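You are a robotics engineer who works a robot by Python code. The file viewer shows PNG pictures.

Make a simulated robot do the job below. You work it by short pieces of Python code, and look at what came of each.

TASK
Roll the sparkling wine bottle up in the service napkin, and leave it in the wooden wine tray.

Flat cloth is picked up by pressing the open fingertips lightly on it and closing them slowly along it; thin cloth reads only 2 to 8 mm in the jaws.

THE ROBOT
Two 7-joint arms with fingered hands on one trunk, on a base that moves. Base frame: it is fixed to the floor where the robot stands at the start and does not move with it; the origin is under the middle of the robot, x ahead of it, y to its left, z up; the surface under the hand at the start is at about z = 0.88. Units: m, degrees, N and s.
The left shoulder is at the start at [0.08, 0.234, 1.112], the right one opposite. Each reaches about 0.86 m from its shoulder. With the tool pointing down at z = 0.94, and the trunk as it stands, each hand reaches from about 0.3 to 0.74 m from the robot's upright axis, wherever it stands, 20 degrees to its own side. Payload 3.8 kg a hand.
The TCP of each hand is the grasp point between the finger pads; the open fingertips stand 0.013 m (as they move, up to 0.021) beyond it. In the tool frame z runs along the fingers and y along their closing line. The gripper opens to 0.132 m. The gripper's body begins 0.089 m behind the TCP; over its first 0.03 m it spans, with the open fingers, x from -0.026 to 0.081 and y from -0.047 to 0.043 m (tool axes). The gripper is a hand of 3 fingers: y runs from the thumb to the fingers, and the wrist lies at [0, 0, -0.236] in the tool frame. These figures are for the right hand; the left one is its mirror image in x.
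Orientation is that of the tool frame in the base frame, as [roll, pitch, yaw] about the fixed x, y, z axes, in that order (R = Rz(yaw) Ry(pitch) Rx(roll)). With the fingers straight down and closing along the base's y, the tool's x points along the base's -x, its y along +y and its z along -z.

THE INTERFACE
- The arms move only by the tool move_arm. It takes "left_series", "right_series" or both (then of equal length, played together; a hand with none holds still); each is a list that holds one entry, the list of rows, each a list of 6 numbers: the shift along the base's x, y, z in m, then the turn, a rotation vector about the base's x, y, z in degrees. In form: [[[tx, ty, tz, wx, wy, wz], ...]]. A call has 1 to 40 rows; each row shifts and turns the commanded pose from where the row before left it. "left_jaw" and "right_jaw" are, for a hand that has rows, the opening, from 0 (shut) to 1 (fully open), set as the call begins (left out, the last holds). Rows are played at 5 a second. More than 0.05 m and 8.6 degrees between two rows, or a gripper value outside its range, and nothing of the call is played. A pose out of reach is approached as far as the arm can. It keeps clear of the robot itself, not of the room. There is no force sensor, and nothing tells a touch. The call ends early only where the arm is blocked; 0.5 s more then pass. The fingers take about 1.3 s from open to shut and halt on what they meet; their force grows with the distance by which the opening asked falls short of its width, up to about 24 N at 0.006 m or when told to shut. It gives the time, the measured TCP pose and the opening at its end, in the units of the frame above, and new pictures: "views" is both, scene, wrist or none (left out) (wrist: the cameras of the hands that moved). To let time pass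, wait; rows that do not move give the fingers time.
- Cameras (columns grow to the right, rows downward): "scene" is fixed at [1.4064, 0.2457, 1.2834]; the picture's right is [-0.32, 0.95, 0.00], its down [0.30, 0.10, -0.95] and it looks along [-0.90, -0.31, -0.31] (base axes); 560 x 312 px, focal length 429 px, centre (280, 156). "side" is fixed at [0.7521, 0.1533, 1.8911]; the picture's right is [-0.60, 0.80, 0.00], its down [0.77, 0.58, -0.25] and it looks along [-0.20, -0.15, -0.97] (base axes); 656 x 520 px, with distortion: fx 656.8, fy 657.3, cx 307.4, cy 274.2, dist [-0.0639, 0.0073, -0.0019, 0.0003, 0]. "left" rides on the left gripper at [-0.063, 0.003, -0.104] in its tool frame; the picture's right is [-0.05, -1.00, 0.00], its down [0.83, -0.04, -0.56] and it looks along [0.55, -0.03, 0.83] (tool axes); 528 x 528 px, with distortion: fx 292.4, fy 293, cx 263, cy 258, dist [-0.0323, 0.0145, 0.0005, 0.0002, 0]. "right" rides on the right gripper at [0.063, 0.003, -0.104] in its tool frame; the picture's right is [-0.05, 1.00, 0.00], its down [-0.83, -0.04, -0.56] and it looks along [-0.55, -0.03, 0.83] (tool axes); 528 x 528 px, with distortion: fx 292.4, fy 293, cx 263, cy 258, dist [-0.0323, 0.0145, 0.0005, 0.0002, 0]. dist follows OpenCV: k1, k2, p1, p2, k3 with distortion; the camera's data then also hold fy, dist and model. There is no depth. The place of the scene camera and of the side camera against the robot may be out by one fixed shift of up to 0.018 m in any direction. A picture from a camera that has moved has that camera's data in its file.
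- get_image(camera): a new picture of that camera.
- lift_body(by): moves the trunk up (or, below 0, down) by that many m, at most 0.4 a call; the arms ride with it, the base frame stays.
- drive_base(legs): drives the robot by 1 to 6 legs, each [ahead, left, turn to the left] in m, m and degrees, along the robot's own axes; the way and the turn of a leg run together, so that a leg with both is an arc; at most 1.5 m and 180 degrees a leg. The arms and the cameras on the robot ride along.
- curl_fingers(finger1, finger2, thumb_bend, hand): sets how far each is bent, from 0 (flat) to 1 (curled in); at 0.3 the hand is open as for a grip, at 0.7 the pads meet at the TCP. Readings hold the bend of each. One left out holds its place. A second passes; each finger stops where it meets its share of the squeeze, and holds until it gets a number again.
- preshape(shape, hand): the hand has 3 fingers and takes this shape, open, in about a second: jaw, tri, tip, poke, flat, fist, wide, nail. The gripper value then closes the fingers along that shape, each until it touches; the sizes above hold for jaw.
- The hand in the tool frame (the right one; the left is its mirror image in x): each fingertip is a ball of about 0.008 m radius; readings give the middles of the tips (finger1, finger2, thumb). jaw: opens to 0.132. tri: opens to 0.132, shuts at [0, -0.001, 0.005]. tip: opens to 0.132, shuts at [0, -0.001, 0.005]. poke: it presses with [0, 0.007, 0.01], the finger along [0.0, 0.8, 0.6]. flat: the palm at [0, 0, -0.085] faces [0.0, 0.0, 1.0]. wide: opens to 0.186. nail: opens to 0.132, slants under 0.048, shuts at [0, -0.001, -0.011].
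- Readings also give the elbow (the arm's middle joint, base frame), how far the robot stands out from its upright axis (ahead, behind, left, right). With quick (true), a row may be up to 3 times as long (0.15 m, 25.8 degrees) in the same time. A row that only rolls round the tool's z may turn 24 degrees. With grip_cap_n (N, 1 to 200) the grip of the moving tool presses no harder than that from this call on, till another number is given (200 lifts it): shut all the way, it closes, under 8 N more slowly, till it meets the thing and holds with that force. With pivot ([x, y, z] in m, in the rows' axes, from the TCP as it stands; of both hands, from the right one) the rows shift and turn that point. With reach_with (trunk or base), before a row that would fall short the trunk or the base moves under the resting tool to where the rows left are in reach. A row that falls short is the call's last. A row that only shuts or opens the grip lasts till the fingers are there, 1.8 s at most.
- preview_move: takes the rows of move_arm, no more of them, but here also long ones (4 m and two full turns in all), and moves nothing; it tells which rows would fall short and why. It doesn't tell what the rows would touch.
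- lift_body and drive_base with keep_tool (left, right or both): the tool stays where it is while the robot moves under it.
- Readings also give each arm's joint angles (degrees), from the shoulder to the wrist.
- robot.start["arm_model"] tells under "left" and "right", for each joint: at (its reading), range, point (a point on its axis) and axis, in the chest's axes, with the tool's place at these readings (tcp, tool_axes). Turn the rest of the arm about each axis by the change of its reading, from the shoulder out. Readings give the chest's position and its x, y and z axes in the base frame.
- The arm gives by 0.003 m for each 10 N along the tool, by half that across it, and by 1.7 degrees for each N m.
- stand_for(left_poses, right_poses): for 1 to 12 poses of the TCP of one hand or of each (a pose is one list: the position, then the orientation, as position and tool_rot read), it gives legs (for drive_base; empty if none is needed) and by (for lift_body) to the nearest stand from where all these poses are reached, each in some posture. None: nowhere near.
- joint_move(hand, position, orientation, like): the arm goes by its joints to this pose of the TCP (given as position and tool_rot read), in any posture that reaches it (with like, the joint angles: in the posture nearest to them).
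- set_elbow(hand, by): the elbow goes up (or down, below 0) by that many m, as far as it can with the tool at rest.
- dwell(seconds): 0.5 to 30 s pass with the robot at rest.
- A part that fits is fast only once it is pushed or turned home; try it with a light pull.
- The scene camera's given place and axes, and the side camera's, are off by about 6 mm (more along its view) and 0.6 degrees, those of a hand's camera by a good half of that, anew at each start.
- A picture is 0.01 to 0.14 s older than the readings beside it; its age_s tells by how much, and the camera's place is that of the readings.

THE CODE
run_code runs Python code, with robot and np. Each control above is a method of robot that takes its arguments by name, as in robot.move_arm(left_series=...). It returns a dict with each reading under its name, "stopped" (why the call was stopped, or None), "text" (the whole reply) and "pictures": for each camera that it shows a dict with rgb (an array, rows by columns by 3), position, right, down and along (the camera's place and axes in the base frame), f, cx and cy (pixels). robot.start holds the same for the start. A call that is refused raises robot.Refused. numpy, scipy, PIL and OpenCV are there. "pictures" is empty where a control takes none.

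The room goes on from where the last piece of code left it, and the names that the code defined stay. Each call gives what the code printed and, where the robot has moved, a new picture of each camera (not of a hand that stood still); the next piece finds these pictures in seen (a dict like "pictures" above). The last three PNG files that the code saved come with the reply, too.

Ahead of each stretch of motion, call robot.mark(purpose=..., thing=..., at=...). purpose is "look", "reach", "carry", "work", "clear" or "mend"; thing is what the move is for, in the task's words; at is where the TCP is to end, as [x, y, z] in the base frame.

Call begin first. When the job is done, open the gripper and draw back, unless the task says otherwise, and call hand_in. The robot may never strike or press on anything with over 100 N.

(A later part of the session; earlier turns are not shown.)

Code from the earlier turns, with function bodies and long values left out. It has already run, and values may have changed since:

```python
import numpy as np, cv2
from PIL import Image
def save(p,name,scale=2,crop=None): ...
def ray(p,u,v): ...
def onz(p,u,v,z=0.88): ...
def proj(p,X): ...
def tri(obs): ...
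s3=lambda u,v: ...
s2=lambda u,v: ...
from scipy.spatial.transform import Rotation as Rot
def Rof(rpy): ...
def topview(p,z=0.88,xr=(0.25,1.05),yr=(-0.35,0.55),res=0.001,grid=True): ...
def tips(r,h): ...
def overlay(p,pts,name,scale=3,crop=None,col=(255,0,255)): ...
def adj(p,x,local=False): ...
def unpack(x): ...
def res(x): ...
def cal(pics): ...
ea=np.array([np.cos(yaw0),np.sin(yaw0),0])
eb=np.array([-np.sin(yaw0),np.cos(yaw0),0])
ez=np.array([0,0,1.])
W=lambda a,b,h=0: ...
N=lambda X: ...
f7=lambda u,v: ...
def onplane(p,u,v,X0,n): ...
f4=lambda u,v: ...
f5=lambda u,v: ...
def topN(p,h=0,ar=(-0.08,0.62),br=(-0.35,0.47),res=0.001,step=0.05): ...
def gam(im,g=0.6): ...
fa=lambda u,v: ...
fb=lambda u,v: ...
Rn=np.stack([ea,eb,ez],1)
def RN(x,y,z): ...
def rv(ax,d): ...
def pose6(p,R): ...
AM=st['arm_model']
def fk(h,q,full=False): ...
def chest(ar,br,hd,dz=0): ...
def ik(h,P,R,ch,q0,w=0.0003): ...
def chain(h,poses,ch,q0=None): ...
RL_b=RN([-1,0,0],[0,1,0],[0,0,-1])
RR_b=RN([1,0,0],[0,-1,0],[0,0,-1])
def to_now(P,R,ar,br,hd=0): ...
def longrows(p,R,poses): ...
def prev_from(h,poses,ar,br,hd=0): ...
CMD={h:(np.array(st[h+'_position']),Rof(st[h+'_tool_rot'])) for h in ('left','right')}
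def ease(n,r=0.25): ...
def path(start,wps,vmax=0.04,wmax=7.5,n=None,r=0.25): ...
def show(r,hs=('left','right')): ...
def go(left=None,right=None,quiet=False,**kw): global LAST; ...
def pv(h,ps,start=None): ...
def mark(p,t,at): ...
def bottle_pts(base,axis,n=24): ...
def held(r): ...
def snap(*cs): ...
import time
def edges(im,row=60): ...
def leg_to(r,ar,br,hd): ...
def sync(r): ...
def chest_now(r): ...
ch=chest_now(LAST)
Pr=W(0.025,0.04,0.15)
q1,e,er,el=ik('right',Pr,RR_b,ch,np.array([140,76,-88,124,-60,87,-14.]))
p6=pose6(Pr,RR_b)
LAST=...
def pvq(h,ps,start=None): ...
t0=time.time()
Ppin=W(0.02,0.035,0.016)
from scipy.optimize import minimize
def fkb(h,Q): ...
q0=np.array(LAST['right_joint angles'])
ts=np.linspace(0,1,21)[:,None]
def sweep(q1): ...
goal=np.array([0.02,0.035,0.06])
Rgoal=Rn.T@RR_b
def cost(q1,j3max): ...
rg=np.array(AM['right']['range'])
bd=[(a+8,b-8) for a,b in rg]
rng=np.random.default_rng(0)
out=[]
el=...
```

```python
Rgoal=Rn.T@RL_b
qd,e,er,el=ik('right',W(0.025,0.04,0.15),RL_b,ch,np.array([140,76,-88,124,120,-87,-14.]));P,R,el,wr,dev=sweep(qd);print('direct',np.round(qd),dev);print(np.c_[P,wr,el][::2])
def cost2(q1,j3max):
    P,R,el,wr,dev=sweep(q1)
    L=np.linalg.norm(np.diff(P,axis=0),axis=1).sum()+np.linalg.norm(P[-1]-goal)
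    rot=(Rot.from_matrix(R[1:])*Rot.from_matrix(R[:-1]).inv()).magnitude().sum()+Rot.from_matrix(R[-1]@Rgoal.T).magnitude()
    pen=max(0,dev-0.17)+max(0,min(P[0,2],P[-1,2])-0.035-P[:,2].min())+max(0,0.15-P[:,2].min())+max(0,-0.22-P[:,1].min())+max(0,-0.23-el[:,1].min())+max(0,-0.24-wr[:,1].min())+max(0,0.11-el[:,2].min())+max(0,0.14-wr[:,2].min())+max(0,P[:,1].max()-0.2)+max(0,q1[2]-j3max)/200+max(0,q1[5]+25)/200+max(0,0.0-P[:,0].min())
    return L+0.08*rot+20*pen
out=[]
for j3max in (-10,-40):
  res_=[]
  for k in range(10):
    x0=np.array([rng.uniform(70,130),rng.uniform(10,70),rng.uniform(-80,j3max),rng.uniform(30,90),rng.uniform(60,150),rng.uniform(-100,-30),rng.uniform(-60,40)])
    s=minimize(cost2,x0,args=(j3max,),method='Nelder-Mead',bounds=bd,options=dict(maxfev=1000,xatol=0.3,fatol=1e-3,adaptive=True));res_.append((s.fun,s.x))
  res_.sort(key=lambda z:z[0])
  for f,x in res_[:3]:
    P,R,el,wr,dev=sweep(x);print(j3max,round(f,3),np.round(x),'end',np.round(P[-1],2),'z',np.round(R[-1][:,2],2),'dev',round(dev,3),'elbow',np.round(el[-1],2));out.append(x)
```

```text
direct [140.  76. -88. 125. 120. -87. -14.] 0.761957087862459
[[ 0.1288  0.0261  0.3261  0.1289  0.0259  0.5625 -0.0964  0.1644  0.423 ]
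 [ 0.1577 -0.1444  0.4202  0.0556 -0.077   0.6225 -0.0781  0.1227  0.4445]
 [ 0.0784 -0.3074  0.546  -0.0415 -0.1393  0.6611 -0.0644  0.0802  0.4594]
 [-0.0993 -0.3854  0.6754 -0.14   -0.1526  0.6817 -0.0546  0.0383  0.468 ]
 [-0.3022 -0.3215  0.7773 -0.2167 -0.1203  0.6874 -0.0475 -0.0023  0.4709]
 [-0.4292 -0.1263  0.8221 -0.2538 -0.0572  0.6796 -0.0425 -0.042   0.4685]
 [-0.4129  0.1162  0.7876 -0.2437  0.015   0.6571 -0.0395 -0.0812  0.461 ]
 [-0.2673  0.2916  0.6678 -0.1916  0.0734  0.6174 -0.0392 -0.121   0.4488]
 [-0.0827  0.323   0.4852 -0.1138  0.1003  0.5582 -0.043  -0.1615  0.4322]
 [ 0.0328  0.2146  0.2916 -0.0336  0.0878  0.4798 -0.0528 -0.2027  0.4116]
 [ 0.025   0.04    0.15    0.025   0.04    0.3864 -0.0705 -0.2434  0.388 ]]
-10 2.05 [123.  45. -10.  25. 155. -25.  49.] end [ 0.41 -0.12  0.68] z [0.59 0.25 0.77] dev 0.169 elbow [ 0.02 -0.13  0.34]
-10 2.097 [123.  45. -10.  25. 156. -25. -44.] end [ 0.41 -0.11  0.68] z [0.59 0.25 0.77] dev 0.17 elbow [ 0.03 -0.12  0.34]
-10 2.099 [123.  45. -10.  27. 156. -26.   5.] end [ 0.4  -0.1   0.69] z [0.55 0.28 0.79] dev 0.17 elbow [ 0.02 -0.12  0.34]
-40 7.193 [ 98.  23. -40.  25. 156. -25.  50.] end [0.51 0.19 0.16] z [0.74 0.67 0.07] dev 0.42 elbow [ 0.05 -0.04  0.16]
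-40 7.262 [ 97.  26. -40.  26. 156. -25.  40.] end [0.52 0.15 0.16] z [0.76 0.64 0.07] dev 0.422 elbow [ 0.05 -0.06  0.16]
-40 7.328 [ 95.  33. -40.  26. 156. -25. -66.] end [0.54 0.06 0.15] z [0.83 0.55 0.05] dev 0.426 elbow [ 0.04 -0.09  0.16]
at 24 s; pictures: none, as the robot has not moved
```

```python
def feas(h,P,R,ch,q0,margin=3):
    old=AM[h]['range'];AM[h]['range']=[[a+margin,b-margin] for a,b in old]
    try: return ik(h,P,R,ch,np.array(q0,float))
    finally: AM[h]['range']=old
for ar,br in [(-0.346,0.195),(-0.38,0.195),(-0.42,0.195),(-0.346,0.13),(-0.38,0.15),(-0.40,0.12)]:
    c=chest(ar,br,0);s=''
    for P,R in [(W(0.02,0.035,0.016),RL_b),(W(0.02,0.035,0.05),RL_b),(W(0.06,0.035,0.09),RL_b),(W(0.15,0.035,0.13),RL_b),(W(0.24,0.035,0.05),rv(eb,10)@RL_b)]:
        q,e,er,el=feas('right',P,R,c,[160,-15,135,115,70,80,40]);s+=f' | {e:.3f} {np.round(q[:4]).astype(int)}'
    print(ar,br,s)
for ta,tb in [(0,10),(0,20),(10,0),(20,0),(10,10)]:
    R=rv(ea,ta)@rv(eb,tb)@RL_b
    q,e,er,el=feas('right',W(0.02,0.035,0.016),R,ch,[160,-15,135,115,70,80,40]);print(ta,tb,round(e,4),np.round(q),el)
    print('   ',pvq('right',[(W(0.14,0.03,0.12),R),(W(0.08,0.035,0.05),R),(W(0.02,0.035,0.016),R)])[:200])
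```

```text
-0.346 0.195  | 0.040 [161 -20 144 129] | 0.033 [167 -20 144 128] | 0.020 [167 -20 142 118] | 0.000 [161 -17 133  99] | 0.000 [139  -5 132  63]
-0.38 0.195  | 0.031 [159 -20 144 122] | 0.024 [165 -20 144 122] | 0.004 [167 -20 144 113] | 0.000 [157 -14 132  90] | 0.000 [133   2 131  47]
-0.42 0.195  | 0.017 [157 -20 144 114] | 0.011 [162 -20 144 114] | 0.000 [161 -20 138 105] | 0.000 [152  -9 131  78] | 0.005 [122  15 123  11]
-0.346 0.13  | 0.078 [161 -20 144 121] | 0.071 [167 -20 144 121] | 0.048 [167 -20 144 109] | 0.000 [167 -20 143  95] | 0.000 [140  -9 134  58]
-0.38 0.15  | 0.055 [159 -20 144 116] | 0.049 [164 -20 144 116] | 0.025 [167 -20 144 107] | 0.000 [158 -18 134  87] | 0.000 [133  -1 132  43]
-0.4 0.12  | 0.063 [157 -20 144 106] | 0.056 [162 -20 144 106] | 0.029 [165 -20 144  99] | 0.000 [156 -17 134  79] | 0.001 [124   9 131  11]
0 10 0.0342 [158. -20. 144. 120.  69.  79.  36.] [-0.0938  0.2064  0.3557]
    right hand would fall short: row 3 (row 3: joint 2, 3 at its end (1 is at the shoulder); short by 0.047 m and 0.0 degrees; another posture of the arm reaches the last pose; with reach_with the robot l
0 20 0.0225 [155. -20. 144. 112.  62.  85.  44.] [-0.0821  0.2038  0.3413]
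    right hand would fall short: row 3 (row 3: joint 2, 3 at its end (1 is at the shoulder); short by 0.013 m and 0.0 degrees; another posture of the arm reaches the last pose; with reach_with the robot l
10 0 0.0221 [160. -20. 144. 132.  83.  79.  21.] [-0.1003  0.2076  0.3629]
    right hand would fall short: row 3 (row 3: joint 2, 3 at its end (1 is at the shoulder); short by 0.024 m and 0.0 degrees; another posture of the arm reaches the last pose; with reach_with the robot l
20 0 0.0 [158. -20. 144. 135.  89.  85.  16.] [-0.0923  0.2056  0.3548]
    every row is in reach
10 10 0.0127 [158. -20. 144. 124.  75.  83.  29.] [-0.0918  0.206   0.3533]
    every row is in reach
at 24 s; pictures: scene, side
```

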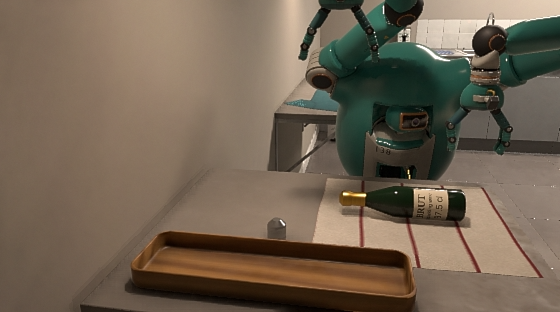

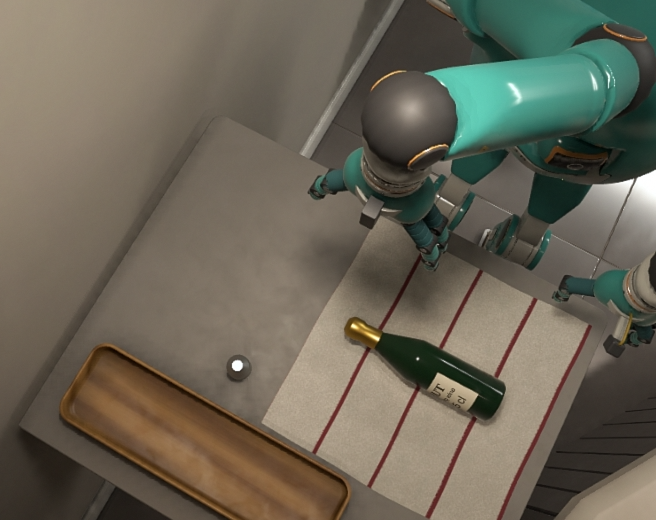

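```python
t0=time.time();ok=[]
for (a,b,hh) in [(0.35,-0.05,0.2),(0.42,-0.05,0.2),(0.48,-0.05,0.25),(0.3,-0.15,0.2),(0.4,-0.15,0.25),(0.45,0.05,0.15),(0.5,0.0,0.15)]:
  for pitch in (45,70,90):
    for yaw in (0,60,110):
        Rv=rv(eb,-pitch)@rv(ez,yaw)@RL_b
        t=pvq('right',[(W(a,b,hh),Rv),(W(0.1,0.04,0.13),rv(ez,150)@RL_b),(Ppin,RR_b)])
        if 'every row' in t: ok.append(((a,b,hh),pitch,yaw))
print(ok,time.time()-t0)
def rel(P,R,ar,br,hd=0):
    x,y,th=LAST['robot x, y, heading'];Rz=rv(ez,hd+7.8-th);B=W(ar,br);B[2]=0
    return np.array([x,y,0])+Rz.T@(P-B),Rz.T@R
for ar,br,hd in [(-0.346,0.25,0),(-0.346,0.28,0),(-0.37,0.26,0),(-0.39,0.24,0),(-0.346,0.195,10),(-0.346,0.195,20),(-0.37,0.22,10)]:
    ps=[rel(P,R,ar,br,hd) for P,R in [(W(0.09,0.04,0.13),RL_b),(W(0.02,0.035,0.04),RL_b),(W(0.02,0.035,0.014),RL_b),(W(0.02,0.055,0.014),RL_b),(W(0.04,0.055,0.07),RL_b),(W(0.14,0.055,0.13),RL_b),(W(0.24,0.055,0.05),RL_b)]]
    print(ar,br,hd,pvq('right',ps)[:130])
```

```text
[] 28.482255220413208
-0.346 0.25 0 right hand would fall short: row 3, 4, 5 (row 3: joint 2, 3 at its end (1 is at the shoulder); short by 0.007 m and 0.0 degrees; a
-0.346 0.28 0 every row is in reach
-0.37 0.26 0 every row is in reach
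-0.39 0.24 0 right hand would fall short: row 4 (row 4: joint 2, 3 at its end (1 is at the shoulder); short by 0.011 m and 0.0 degrees; another
-0.346 0.195 10 right hand would fall short: row 3, 4, 5 (row 3: joint 1, 2, 3 at its end (1 is at the shoulder); short by 0.026 m and 0.0 degrees
-0.346 0.195 20 right hand would fall short: row 2, 3, 4, 5 (row 2: joint 2, 4 at its end (1 is at the shoulder); short by 0.031 m and 0.0 degrees
-0.37 0.22 10 every row is in reach
at 24 s; pictures: scene, side
```

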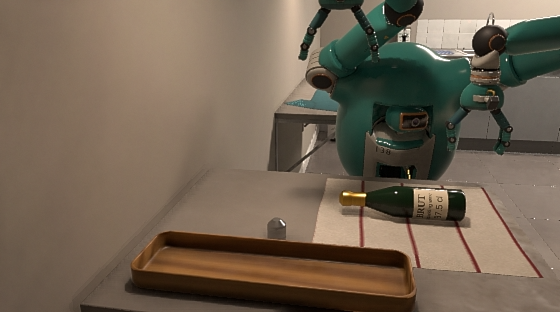

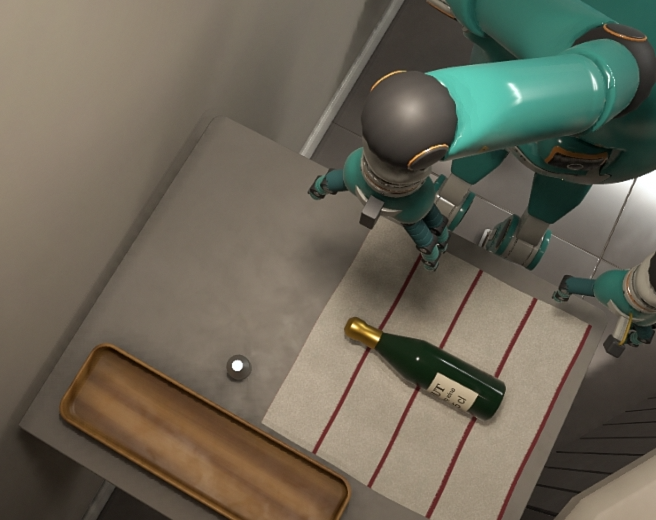

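```python
AR,BR=-0.37,0.268
key=[(0.02,0.0,0.04),(0.02,0.0,0.013),(0.02,0.02,0.013),(0.04,0.02,0.07),(0.14,0.02,0.135),(0.24,0.02,0.07),(0.25,0.0,0.13)]
pl=[rel(W(a,0.3425-d,h),RL_b,AR,BR) for a,d,h in key]
pr=[rel(W(a,0.0375+d,h),RL_b,AR,BR) for a,d,h in key]
rr=robot.preview_move(left_series=[longrows(*CMD['left'],[pl[0]]+pl)],right_series=[longrows(*CMD['right'],[rel(W(0.09,0.04,0.13),RL_b,AR,BR)]+pr)])
print(rr['text'])
if 'every row' in rr['text']:
    leg=leg_to(LAST,AR,BR,0);print(leg)
    mark('reach','service napkin',W(0.02,0.3425,0.11))
    r=robot.drive_base(legs=[leg],keep_tool='left');sync(r);LAST=r;show(r)
    x,y,th=r['robot x, y, heading'];print(N([x,y,0.88]),th-7.8)
```

```text
every row is in reach
left fingertips at the last pose, as now bent (base frame): [[0.63, 0.382, 1.006], [0.606, 0.379, 1.006], [0.633, 0.278, 1.007]]
right fingertips at the last pose, as now bent (base frame): [[0.646, 0.101, 1.005], [0.67, 0.105, 1.005], [0.679, -0.045, 1.007]]
[-0.0235686135903927, 0.07292494611045815, -0.5000000000000009]
t 26.3 stopped None chest [0.0213, 0.239, 1.0985] base [-0.0125, 0.2329, 7.1]
left N [0.023  0.3424 0.1099] meas-cmd [0. 0. 0.] rot err [0. 0. 0.] gap 0.083 q [136  60 -89 119 -65  81  -6] elbow [-0.03  0.63  0.38]
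right N [0.1047 0.0941 0.3271] meas-cmd [0. 0. 0.] rot err [0. 0. 0.] gap 0.1319 q [164 -10 110  78  61 115  53] elbow [-0.12  0.23  0.42]
[-0.3715  0.2657  0.    ] -0.7000000000000002
at 26 s; pictures: scene, right, side
```

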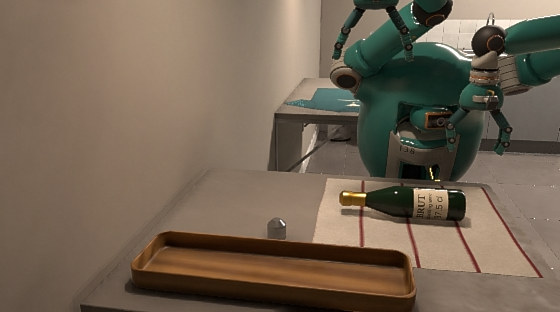

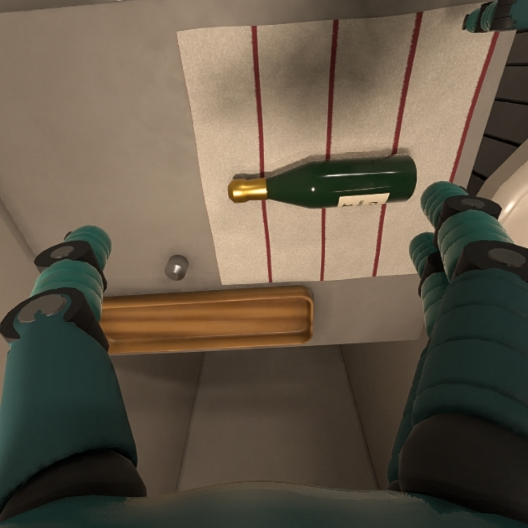

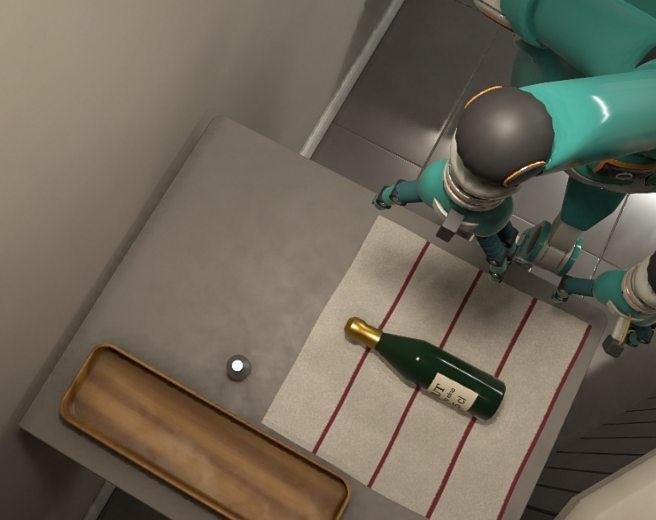

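```python
BL,BRt=0.3425,0.0385
pr=path(CMD['right'],[(W(0.075,0.052,0.13),RL_b),(W(0.02,BRt,0.028),RL_b)],vmax=0.035)
pl=path(CMD['left'],[(W(0.018,BL,0.028),RL_b)],n=len(pr))
rr=robot.preview_move(left_series=[longrows(*CMD['left'],pl)],right_series=[longrows(*CMD['right'],pr)]);print(len(pr),rr['text'])
if 'every row' in rr['text']:
    mark('reach','service napkin',W(0.018,BL,0.013))
    r=go(left=pl,right=pr,left_jaw=0.32,right_jaw=0.32,views='both')
    for h in ('left','right'): print(h,r[h+'_fingertips'],N(tips(r,h)))
    Cc=cal(r['pictures'])
    for h,nm in (('left','a.png'),('right','b.png')):
        t=tips(r,h).copy();t[:,2]=0.881
        overlay(Cc[h],np.vstack([t,W(0,0,0.001),W(-0.003,0.38,0.001)]),nm,3,(110,130,420,400))
```

```text
11 every row is in reach
left fingertips at the last pose, as now bent (base frame): [[0.367, 0.414, 0.903], [0.343, 0.411, 0.903], [0.369, 0.31, 0.904]]
right fingertips at the last pose, as now bent (base frame): [[0.384, 0.133, 0.902], [0.408, 0.137, 0.902], [0.417, -0.013, 0.903]]
t 29.0 stopped None chest [0.0214, 0.2392, 1.0986] base [-0.0126, 0.2329, 7.1]
left N [0.0159 0.3419 0.0279] meas-cmd [-0.0021 -0.0006 -0.0001] rot err [-0.   0.1  0. ] gap 0.0424 q [129  58 -94 124 -76  73  -1] elbow [-0.01  0.63  0.35]
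right N [0.0201 0.0392 0.0283] meas-cmd [0.0001 0.0007 0.0003] rot err [0. 0. 0.] gap 0.0413 q [158 -24 138 129  79  73  24] elbow [-0.13  0.29  0.35]
left [[-0.0125, 0.0287, 0.0047], [0.0123, 0.0286, 0.0053], [-0.0005, -0.0298, 0.0041]] [[0.0284 0.3706 0.0232]
 [0.0036 0.3705 0.0226]
 [0.0164 0.3121 0.0238]]
right [[0.0119, 0.0289, 0.0045], [-0.0125, 0.0295, 0.0042], [-0.0006, -0.03, 0.004]] [[0.0082 0.0681 0.0238]
 [0.0326 0.0687 0.0241]
 [0.0207 0.0092 0.0243]]
at 29 s; pictures: scene, right, left, side, a.png, b.png
```

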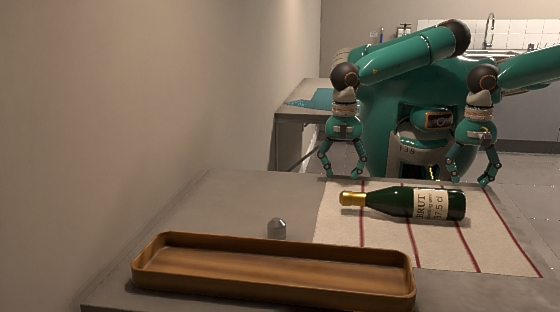

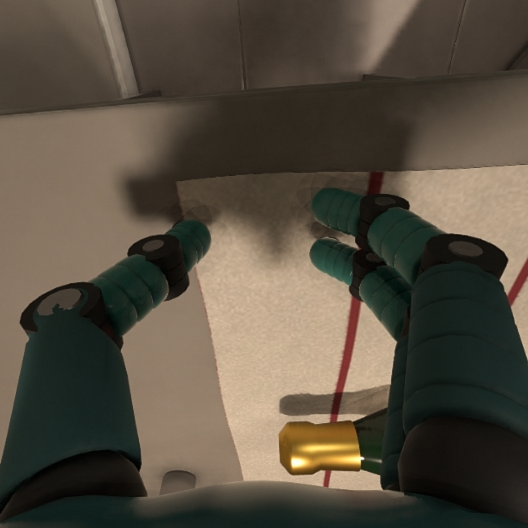

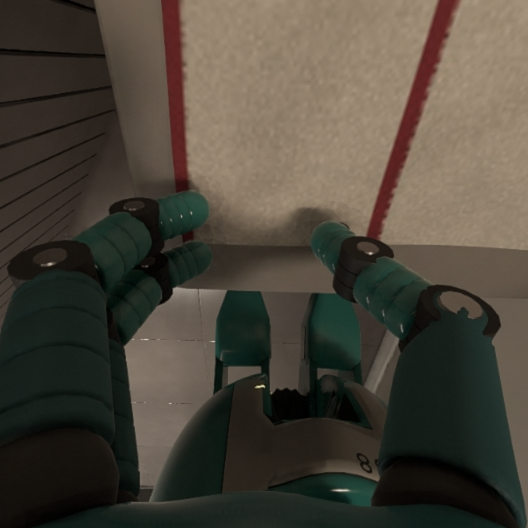

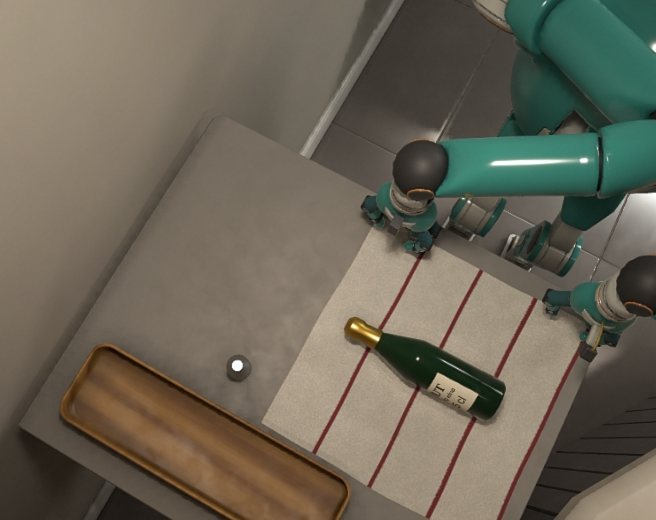

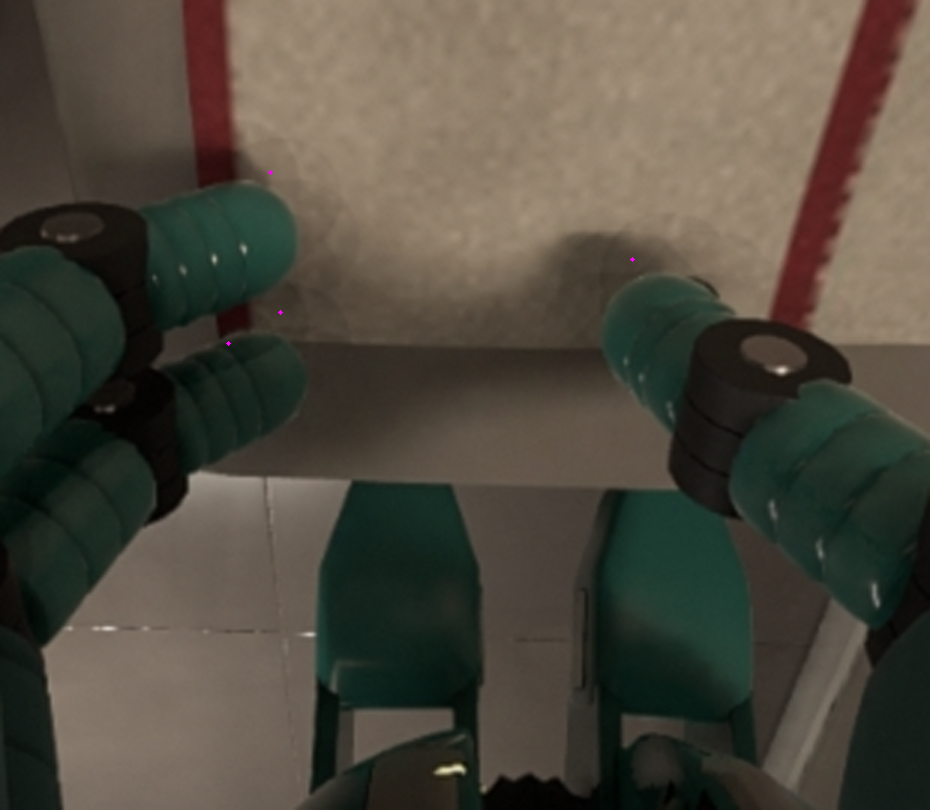

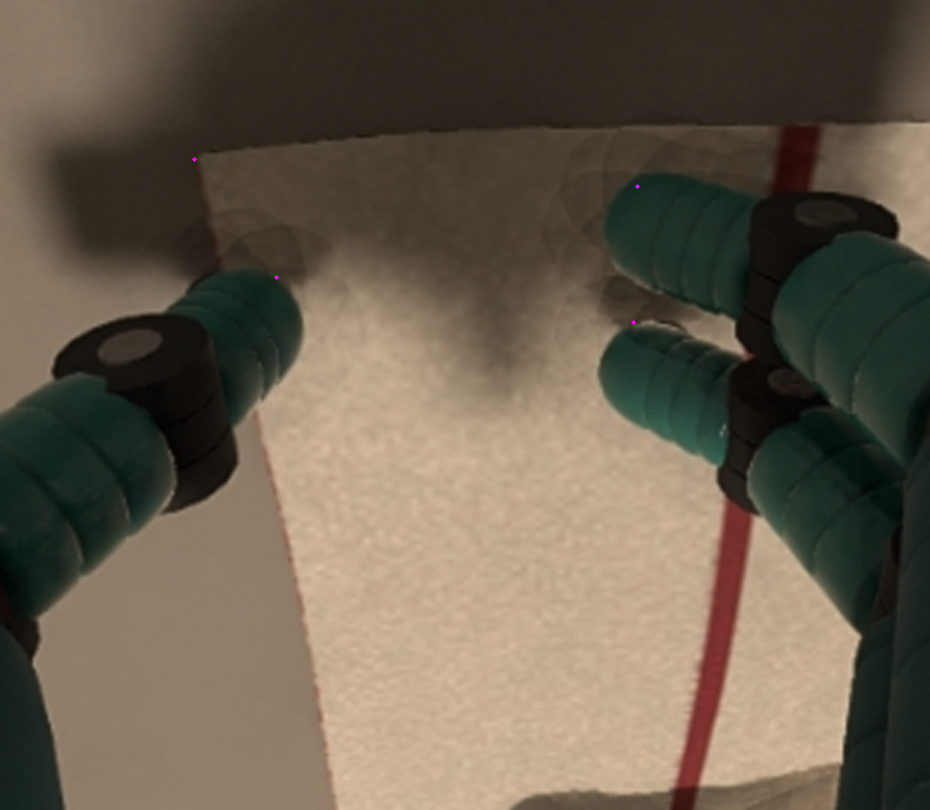

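```python
BL=0.3415
pl=path(CMD['left'],[(W(0.0195,BL,0.012),RL_b)],n=5,r=0.4)
pr=path(CMD['right'],[(W(0.0195,BRt,0.012),RL_b)],n=5,r=0.4)
r=go(left=pl,right=pr,views='both')
for h in ('left','right'): print(h,r[h+'_fingertips'],r[h+'_bend'],N(tips(r,h)))
```

```text
t 30.4 stopped None chest [0.0192, 0.24, 1.1005] base [-0.0126, 0.2329, 7.1]
left N [0.017  0.3403 0.0141] meas-cmd [-0.0025 -0.0012  0.0021] rot err [-0. -0.  0.] gap 0.0427 q [128  57 -95 123 -78  72   0] elbow [-0.01  0.63  0.34]
right N [0.0198 0.04   0.0159] meas-cmd [0.0003 0.0015 0.0039] rot err [-0.1 -0.1 -0. ] gap 0.042 q [156 -24 139 129  81  72  24] elbow [-0.12  0.29  0.34]
left [[-0.0125, 0.0287, 0.0047], [0.0123, 0.0286, 0.0053], [-0.0005, -0.0298, 0.0041]] [0.57, 0.57, 0.57] [[0.0295 0.369  0.0094]
 [0.0047 0.3689 0.0088]
 [0.0175 0.3105 0.01  ]]
right [[0.0119, 0.0289, 0.0045], [-0.0125, 0.0295, 0.0042], [0.0006, -0.0315, 0.0041]] [0.57, 0.57, 0.57] [[0.0079 0.0689 0.0113]
 [0.0323 0.0695 0.0117]
 [0.0192 0.0085 0.0119]]
at 30 s; pictures: scene, right, left, side
```

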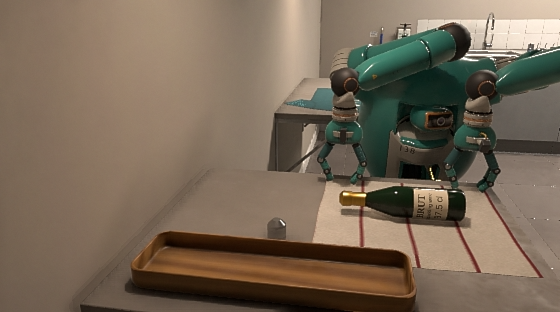

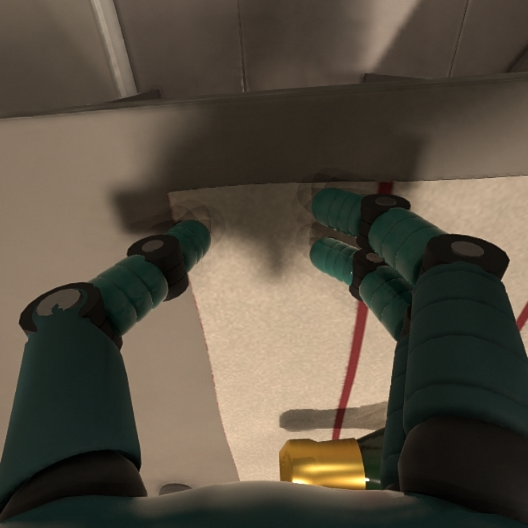

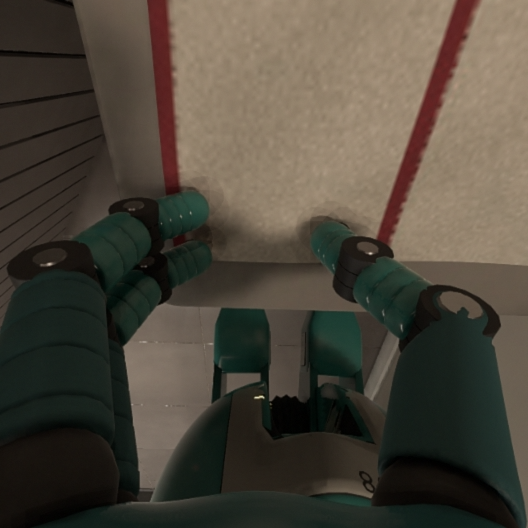

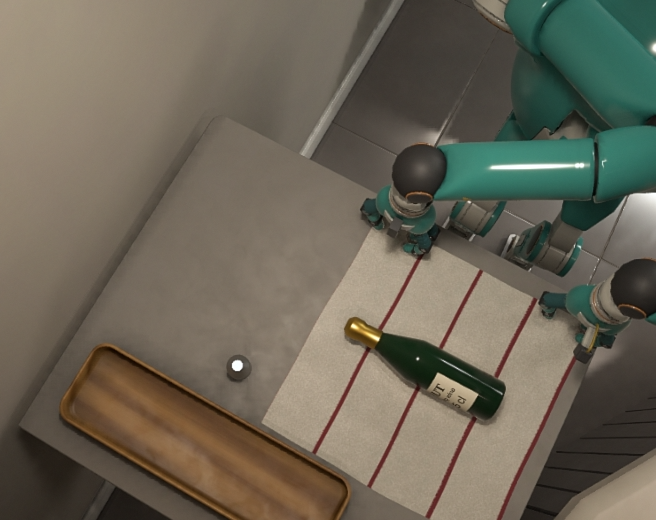

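```python
print(r['chest axes'])
mark('work','service napkin',W(0.0195,BL-0.021,0.012))
def pinch_step(j,d,hl=0.012,hr=0.012,**kw):
    return go(left=path(CMD['left'],[(W(0.0195,BL-d,hl),RL_b)],n=2),right=path(CMD['right'],[(W(0.0195,BRt+d,hr),RL_b)],n=2),left_jaw=j,right_jaw=j,**kw)
r=pinch_step(0.24,0.0053)
r=pinch_step(0.16,0.0106,views='both')
for h in ('left','right'): print(h,r[h+'_fingertips'],r[h+'_bend'],N(tips(r,h)))
```

```text
[[0.9069, 0.1157, -0.4051], [-0.1267, 0.9919, -0.0003], [0.4018, 0.0515, 0.9143]]
t 31.3 stopped None chest [0.0206, 0.2395, 1.0994] base [-0.0126, 0.2329, 7.1]
left N [0.0189 0.3354 0.0128] meas-cmd [-0.0006 -0.0008  0.0008] rot err [-0.   0.1  0. ] gap 0.0252 q [128  56 -95 123 -78  72   0] elbow [-0.    0.62  0.34]
right N [0.0185 0.0448 0.0118] meas-cmd [-0.001   0.001  -0.0002] rot err [-0.1  0.1  0.1] gap 0.023 q [158 -24 142 129  81  71  25] elbow [-0.13  0.29  0.34]
t 32.2 stopped None chest [0.0202, 0.2384, 1.0987] base [-0.0126, 0.2329, 7.1]
left N [0.0184 0.3317 0.0143] meas-cmd [-0.0011  0.0008  0.0023] rot err [-0.2  0.2  0.1] gap 0.0151 q [128  55 -94 122 -78  72   1] elbow [-0.01  0.62  0.34]
right N [0.019  0.0494 0.0128] meas-cmd [-0.0005  0.0003  0.0008] rot err [-0.1 -0.1 -0. ] gap 0.0205 q [160 -24 144 129  80  70  26] elbow [-0.13  0.29  0.34]
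left [[-0.0112, 0.0143, 0.0046], [0.0123, 0.0134, 0.0046], [0.0001, -0.0138, 0.0029]] [0.67, 0.66, 0.66] [[0.0295 0.346  0.0096]
 [0.006  0.345  0.0097]
 [0.0183 0.3179 0.0114]]
right [[0.0122, 0.0164, 0.0037], [-0.012, 0.0163, 0.0057], [0.0003, -0.0169, 0.0036]] [0.65, 0.65, 0.64] [[0.0068 0.0658 0.0091]
 [0.031  0.0657 0.0071]
 [0.0187 0.0325 0.0092]]
at 32 s; pictures: scene, right, left, side
```

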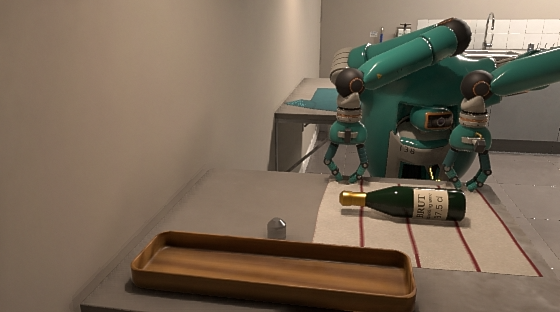

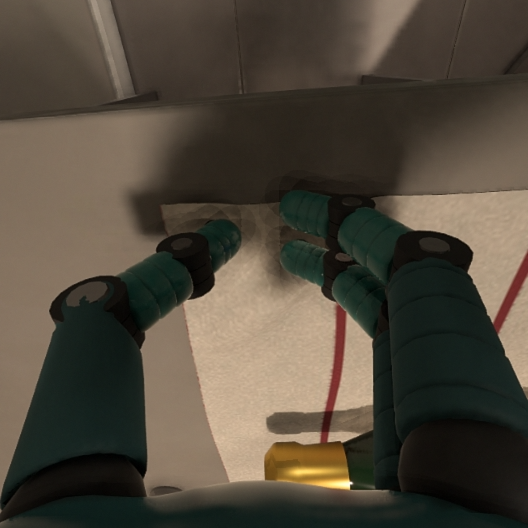

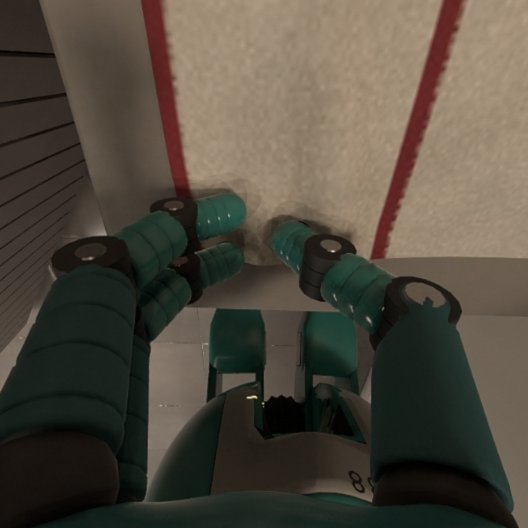

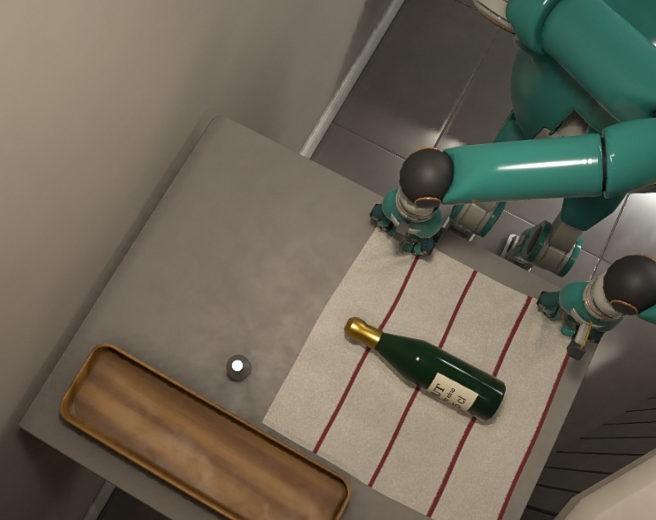

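```python
save(gam(seen['left']['rgb'],0.7),'a.png',5,(140,130,400,320))
save(gam(seen['right']['rgb'],0.7),'b.png',5,(140,130,400,320))
Cc=cal(seen)
Image.fromarray(topN(Cc['side'],0.001,ar=(-0.05,0.42),br=(-0.05,0.42),res=0.0005)).save('c.png')
```

```text
at 32 s; pictures: a.png, b.png, c.png
```

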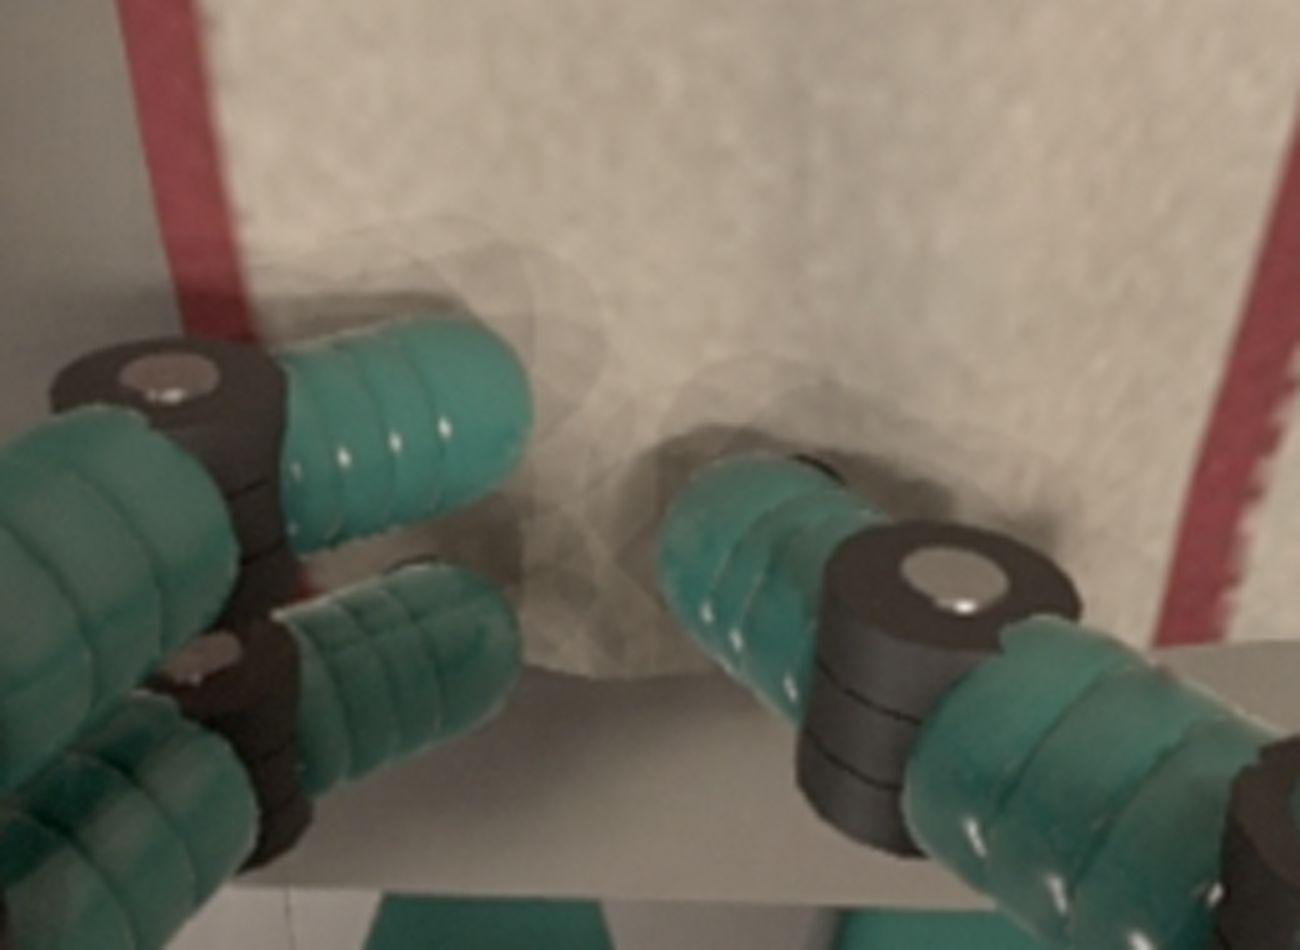

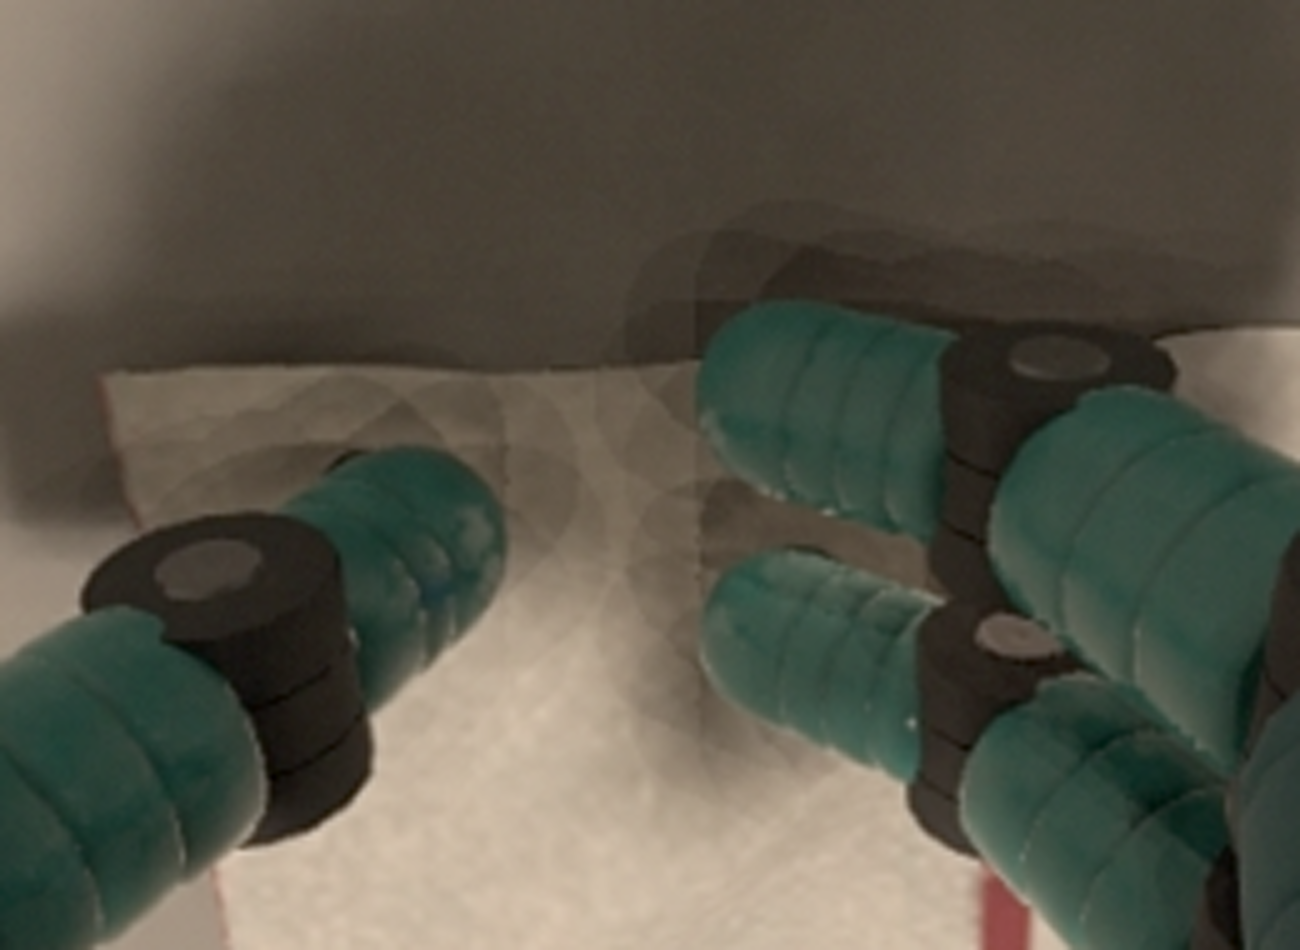

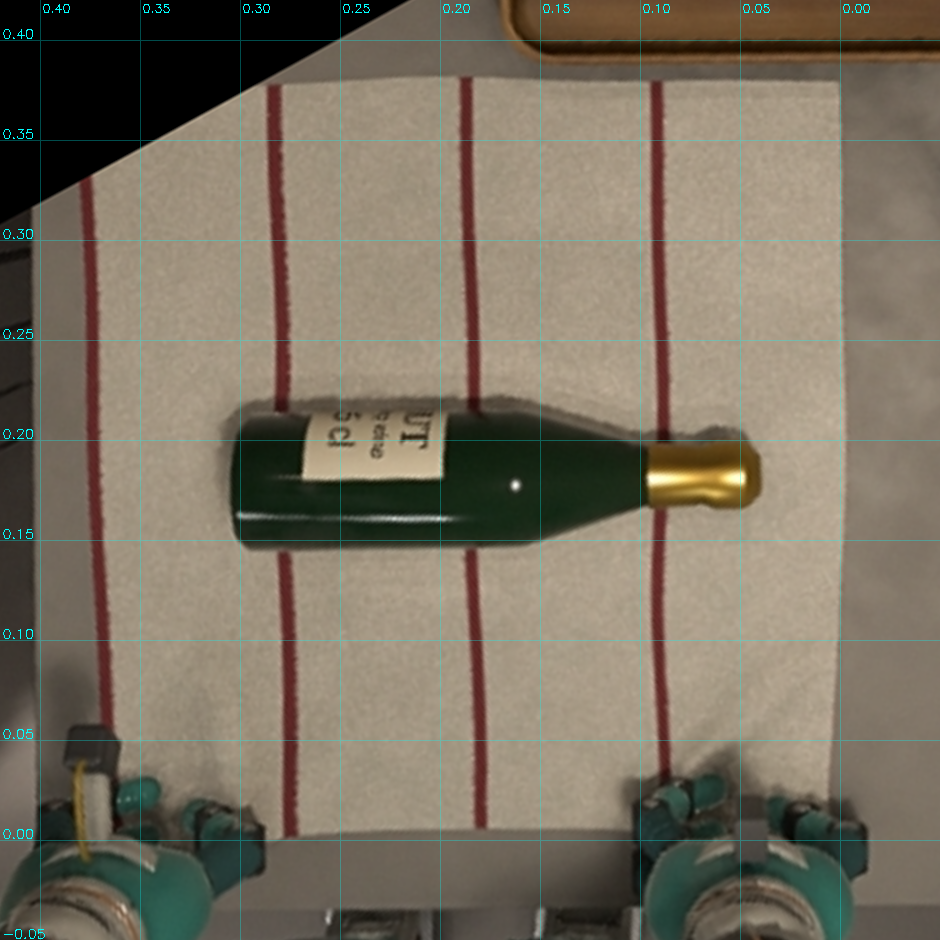

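```python
Rp=rv(ea,2.5)@RL_b
def ps2(bl,br,hl,hr,n=2): return dict(left=path(CMD['left'],[(W(0.0195,bl,hl),Rp)],n=n),right=path(CMD['right'],[(W(0.0195,br,hr),Rp)],n=n))
r=go(**ps2(BL-0.0106,BRt+0.0106,0.0108,0.0098))
r=go(**ps2(BL-0.0125,BRt+0.014,0.0108,0.0098),left_jaw=0.07,right_jaw=0.08)
r=go(**ps2(BL-0.0155,BRt+0.018,0.0108,0.0098,4),left_jaw=0.0,right_jaw=0.0,views='both')
for h in ('left','right'): print(h,r[h+'_fingertips'],r[h+'_bend'],N(tips(r,h)))
save(gam(r['pictures']['left']['rgb'],0.7),'a.png',5,(140,130,400,320))
save(gam(r['pictures']['right']['rgb'],0.7),'b.png',5,(140,130,400,320))
```

```text
t 33.4 stopped None chest [0.0197, 0.2389, 1.0989] base [-0.0126, 0.2329, 7.1]
left N [0.0178 0.3312 0.0132] meas-cmd [-0.0017  0.0003  0.0024] rot err [-0.2  0.  -0.3] gap 0.0147 q [128  53 -95 121 -77  74   1] elbow [-0.    0.6   0.34]
right N [0.0206 0.0495 0.0145] meas-cmd [0.0011 0.0004 0.0047] rot err [-0.2 -0.2 -0.1] gap 0.0221 q [159 -21 143 129  81  71  24] elbow [-0.12  0.28  0.35]
t 34.4 stopped None chest [0.0204, 0.2397, 1.0982] base [-0.0126, 0.2329, 7.1]
left N [0.0178 0.3303 0.0123] meas-cmd [-0.0017  0.0013  0.0015] rot err [ 0.1  0.1 -0.1] gap 0.0048 q [128  53 -95 121 -78  74   2] elbow [-0.    0.6   0.34]
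right N [0.0199 0.0539 0.0108] meas-cmd [0.0004 0.0014 0.001 ] rot err [ 0.   0.  -0.2] gap 0.0059 q [159 -22 144 129  81  71  24] elbow [-0.12  0.28  0.35]
t 35.8 stopped None chest [0.0204, 0.2396, 1.0982] base [-0.0126, 0.2329, 7.1]
left N [0.0186 0.3278 0.0122] meas-cmd [-0.0009  0.0018  0.0014] rot err [ 0.1  0.2 -0.1] gap 0.0 q [128  52 -95 121 -77  74   2] elbow [0.   0.6  0.34]
right N [0.0195 0.0573 0.0122] meas-cmd [-0.      0.0008  0.0024] rot err [ 0.   0.  -0.2] gap 0.0002 q [160 -22 144 129  81  71  25] elbow [-0.13  0.29  0.35]
left [[-0.0116, 0.0004, 0.0012], [0.0116, 0.0042, 0.0026], [0.0002, 0.0007, -0.0005]] [0.74, 0.72, 0.76] [[0.0302 0.3282 0.011 ]
 [0.007  0.3321 0.0098]
 [0.0184 0.3285 0.0127]]
right [[0.0127, 0.0001, 0.0024], [-0.0119, 0.0016, 0.0027], [-0.0002, -0.0009, 0.0]] [0.74, 0.73, 0.75] [[0.0068 0.0575 0.0098]
 [0.0314 0.059  0.0096]
 [0.0197 0.0564 0.0122]]
at 36 s; pictures: scene, right, left, side, a.png, b.png
```

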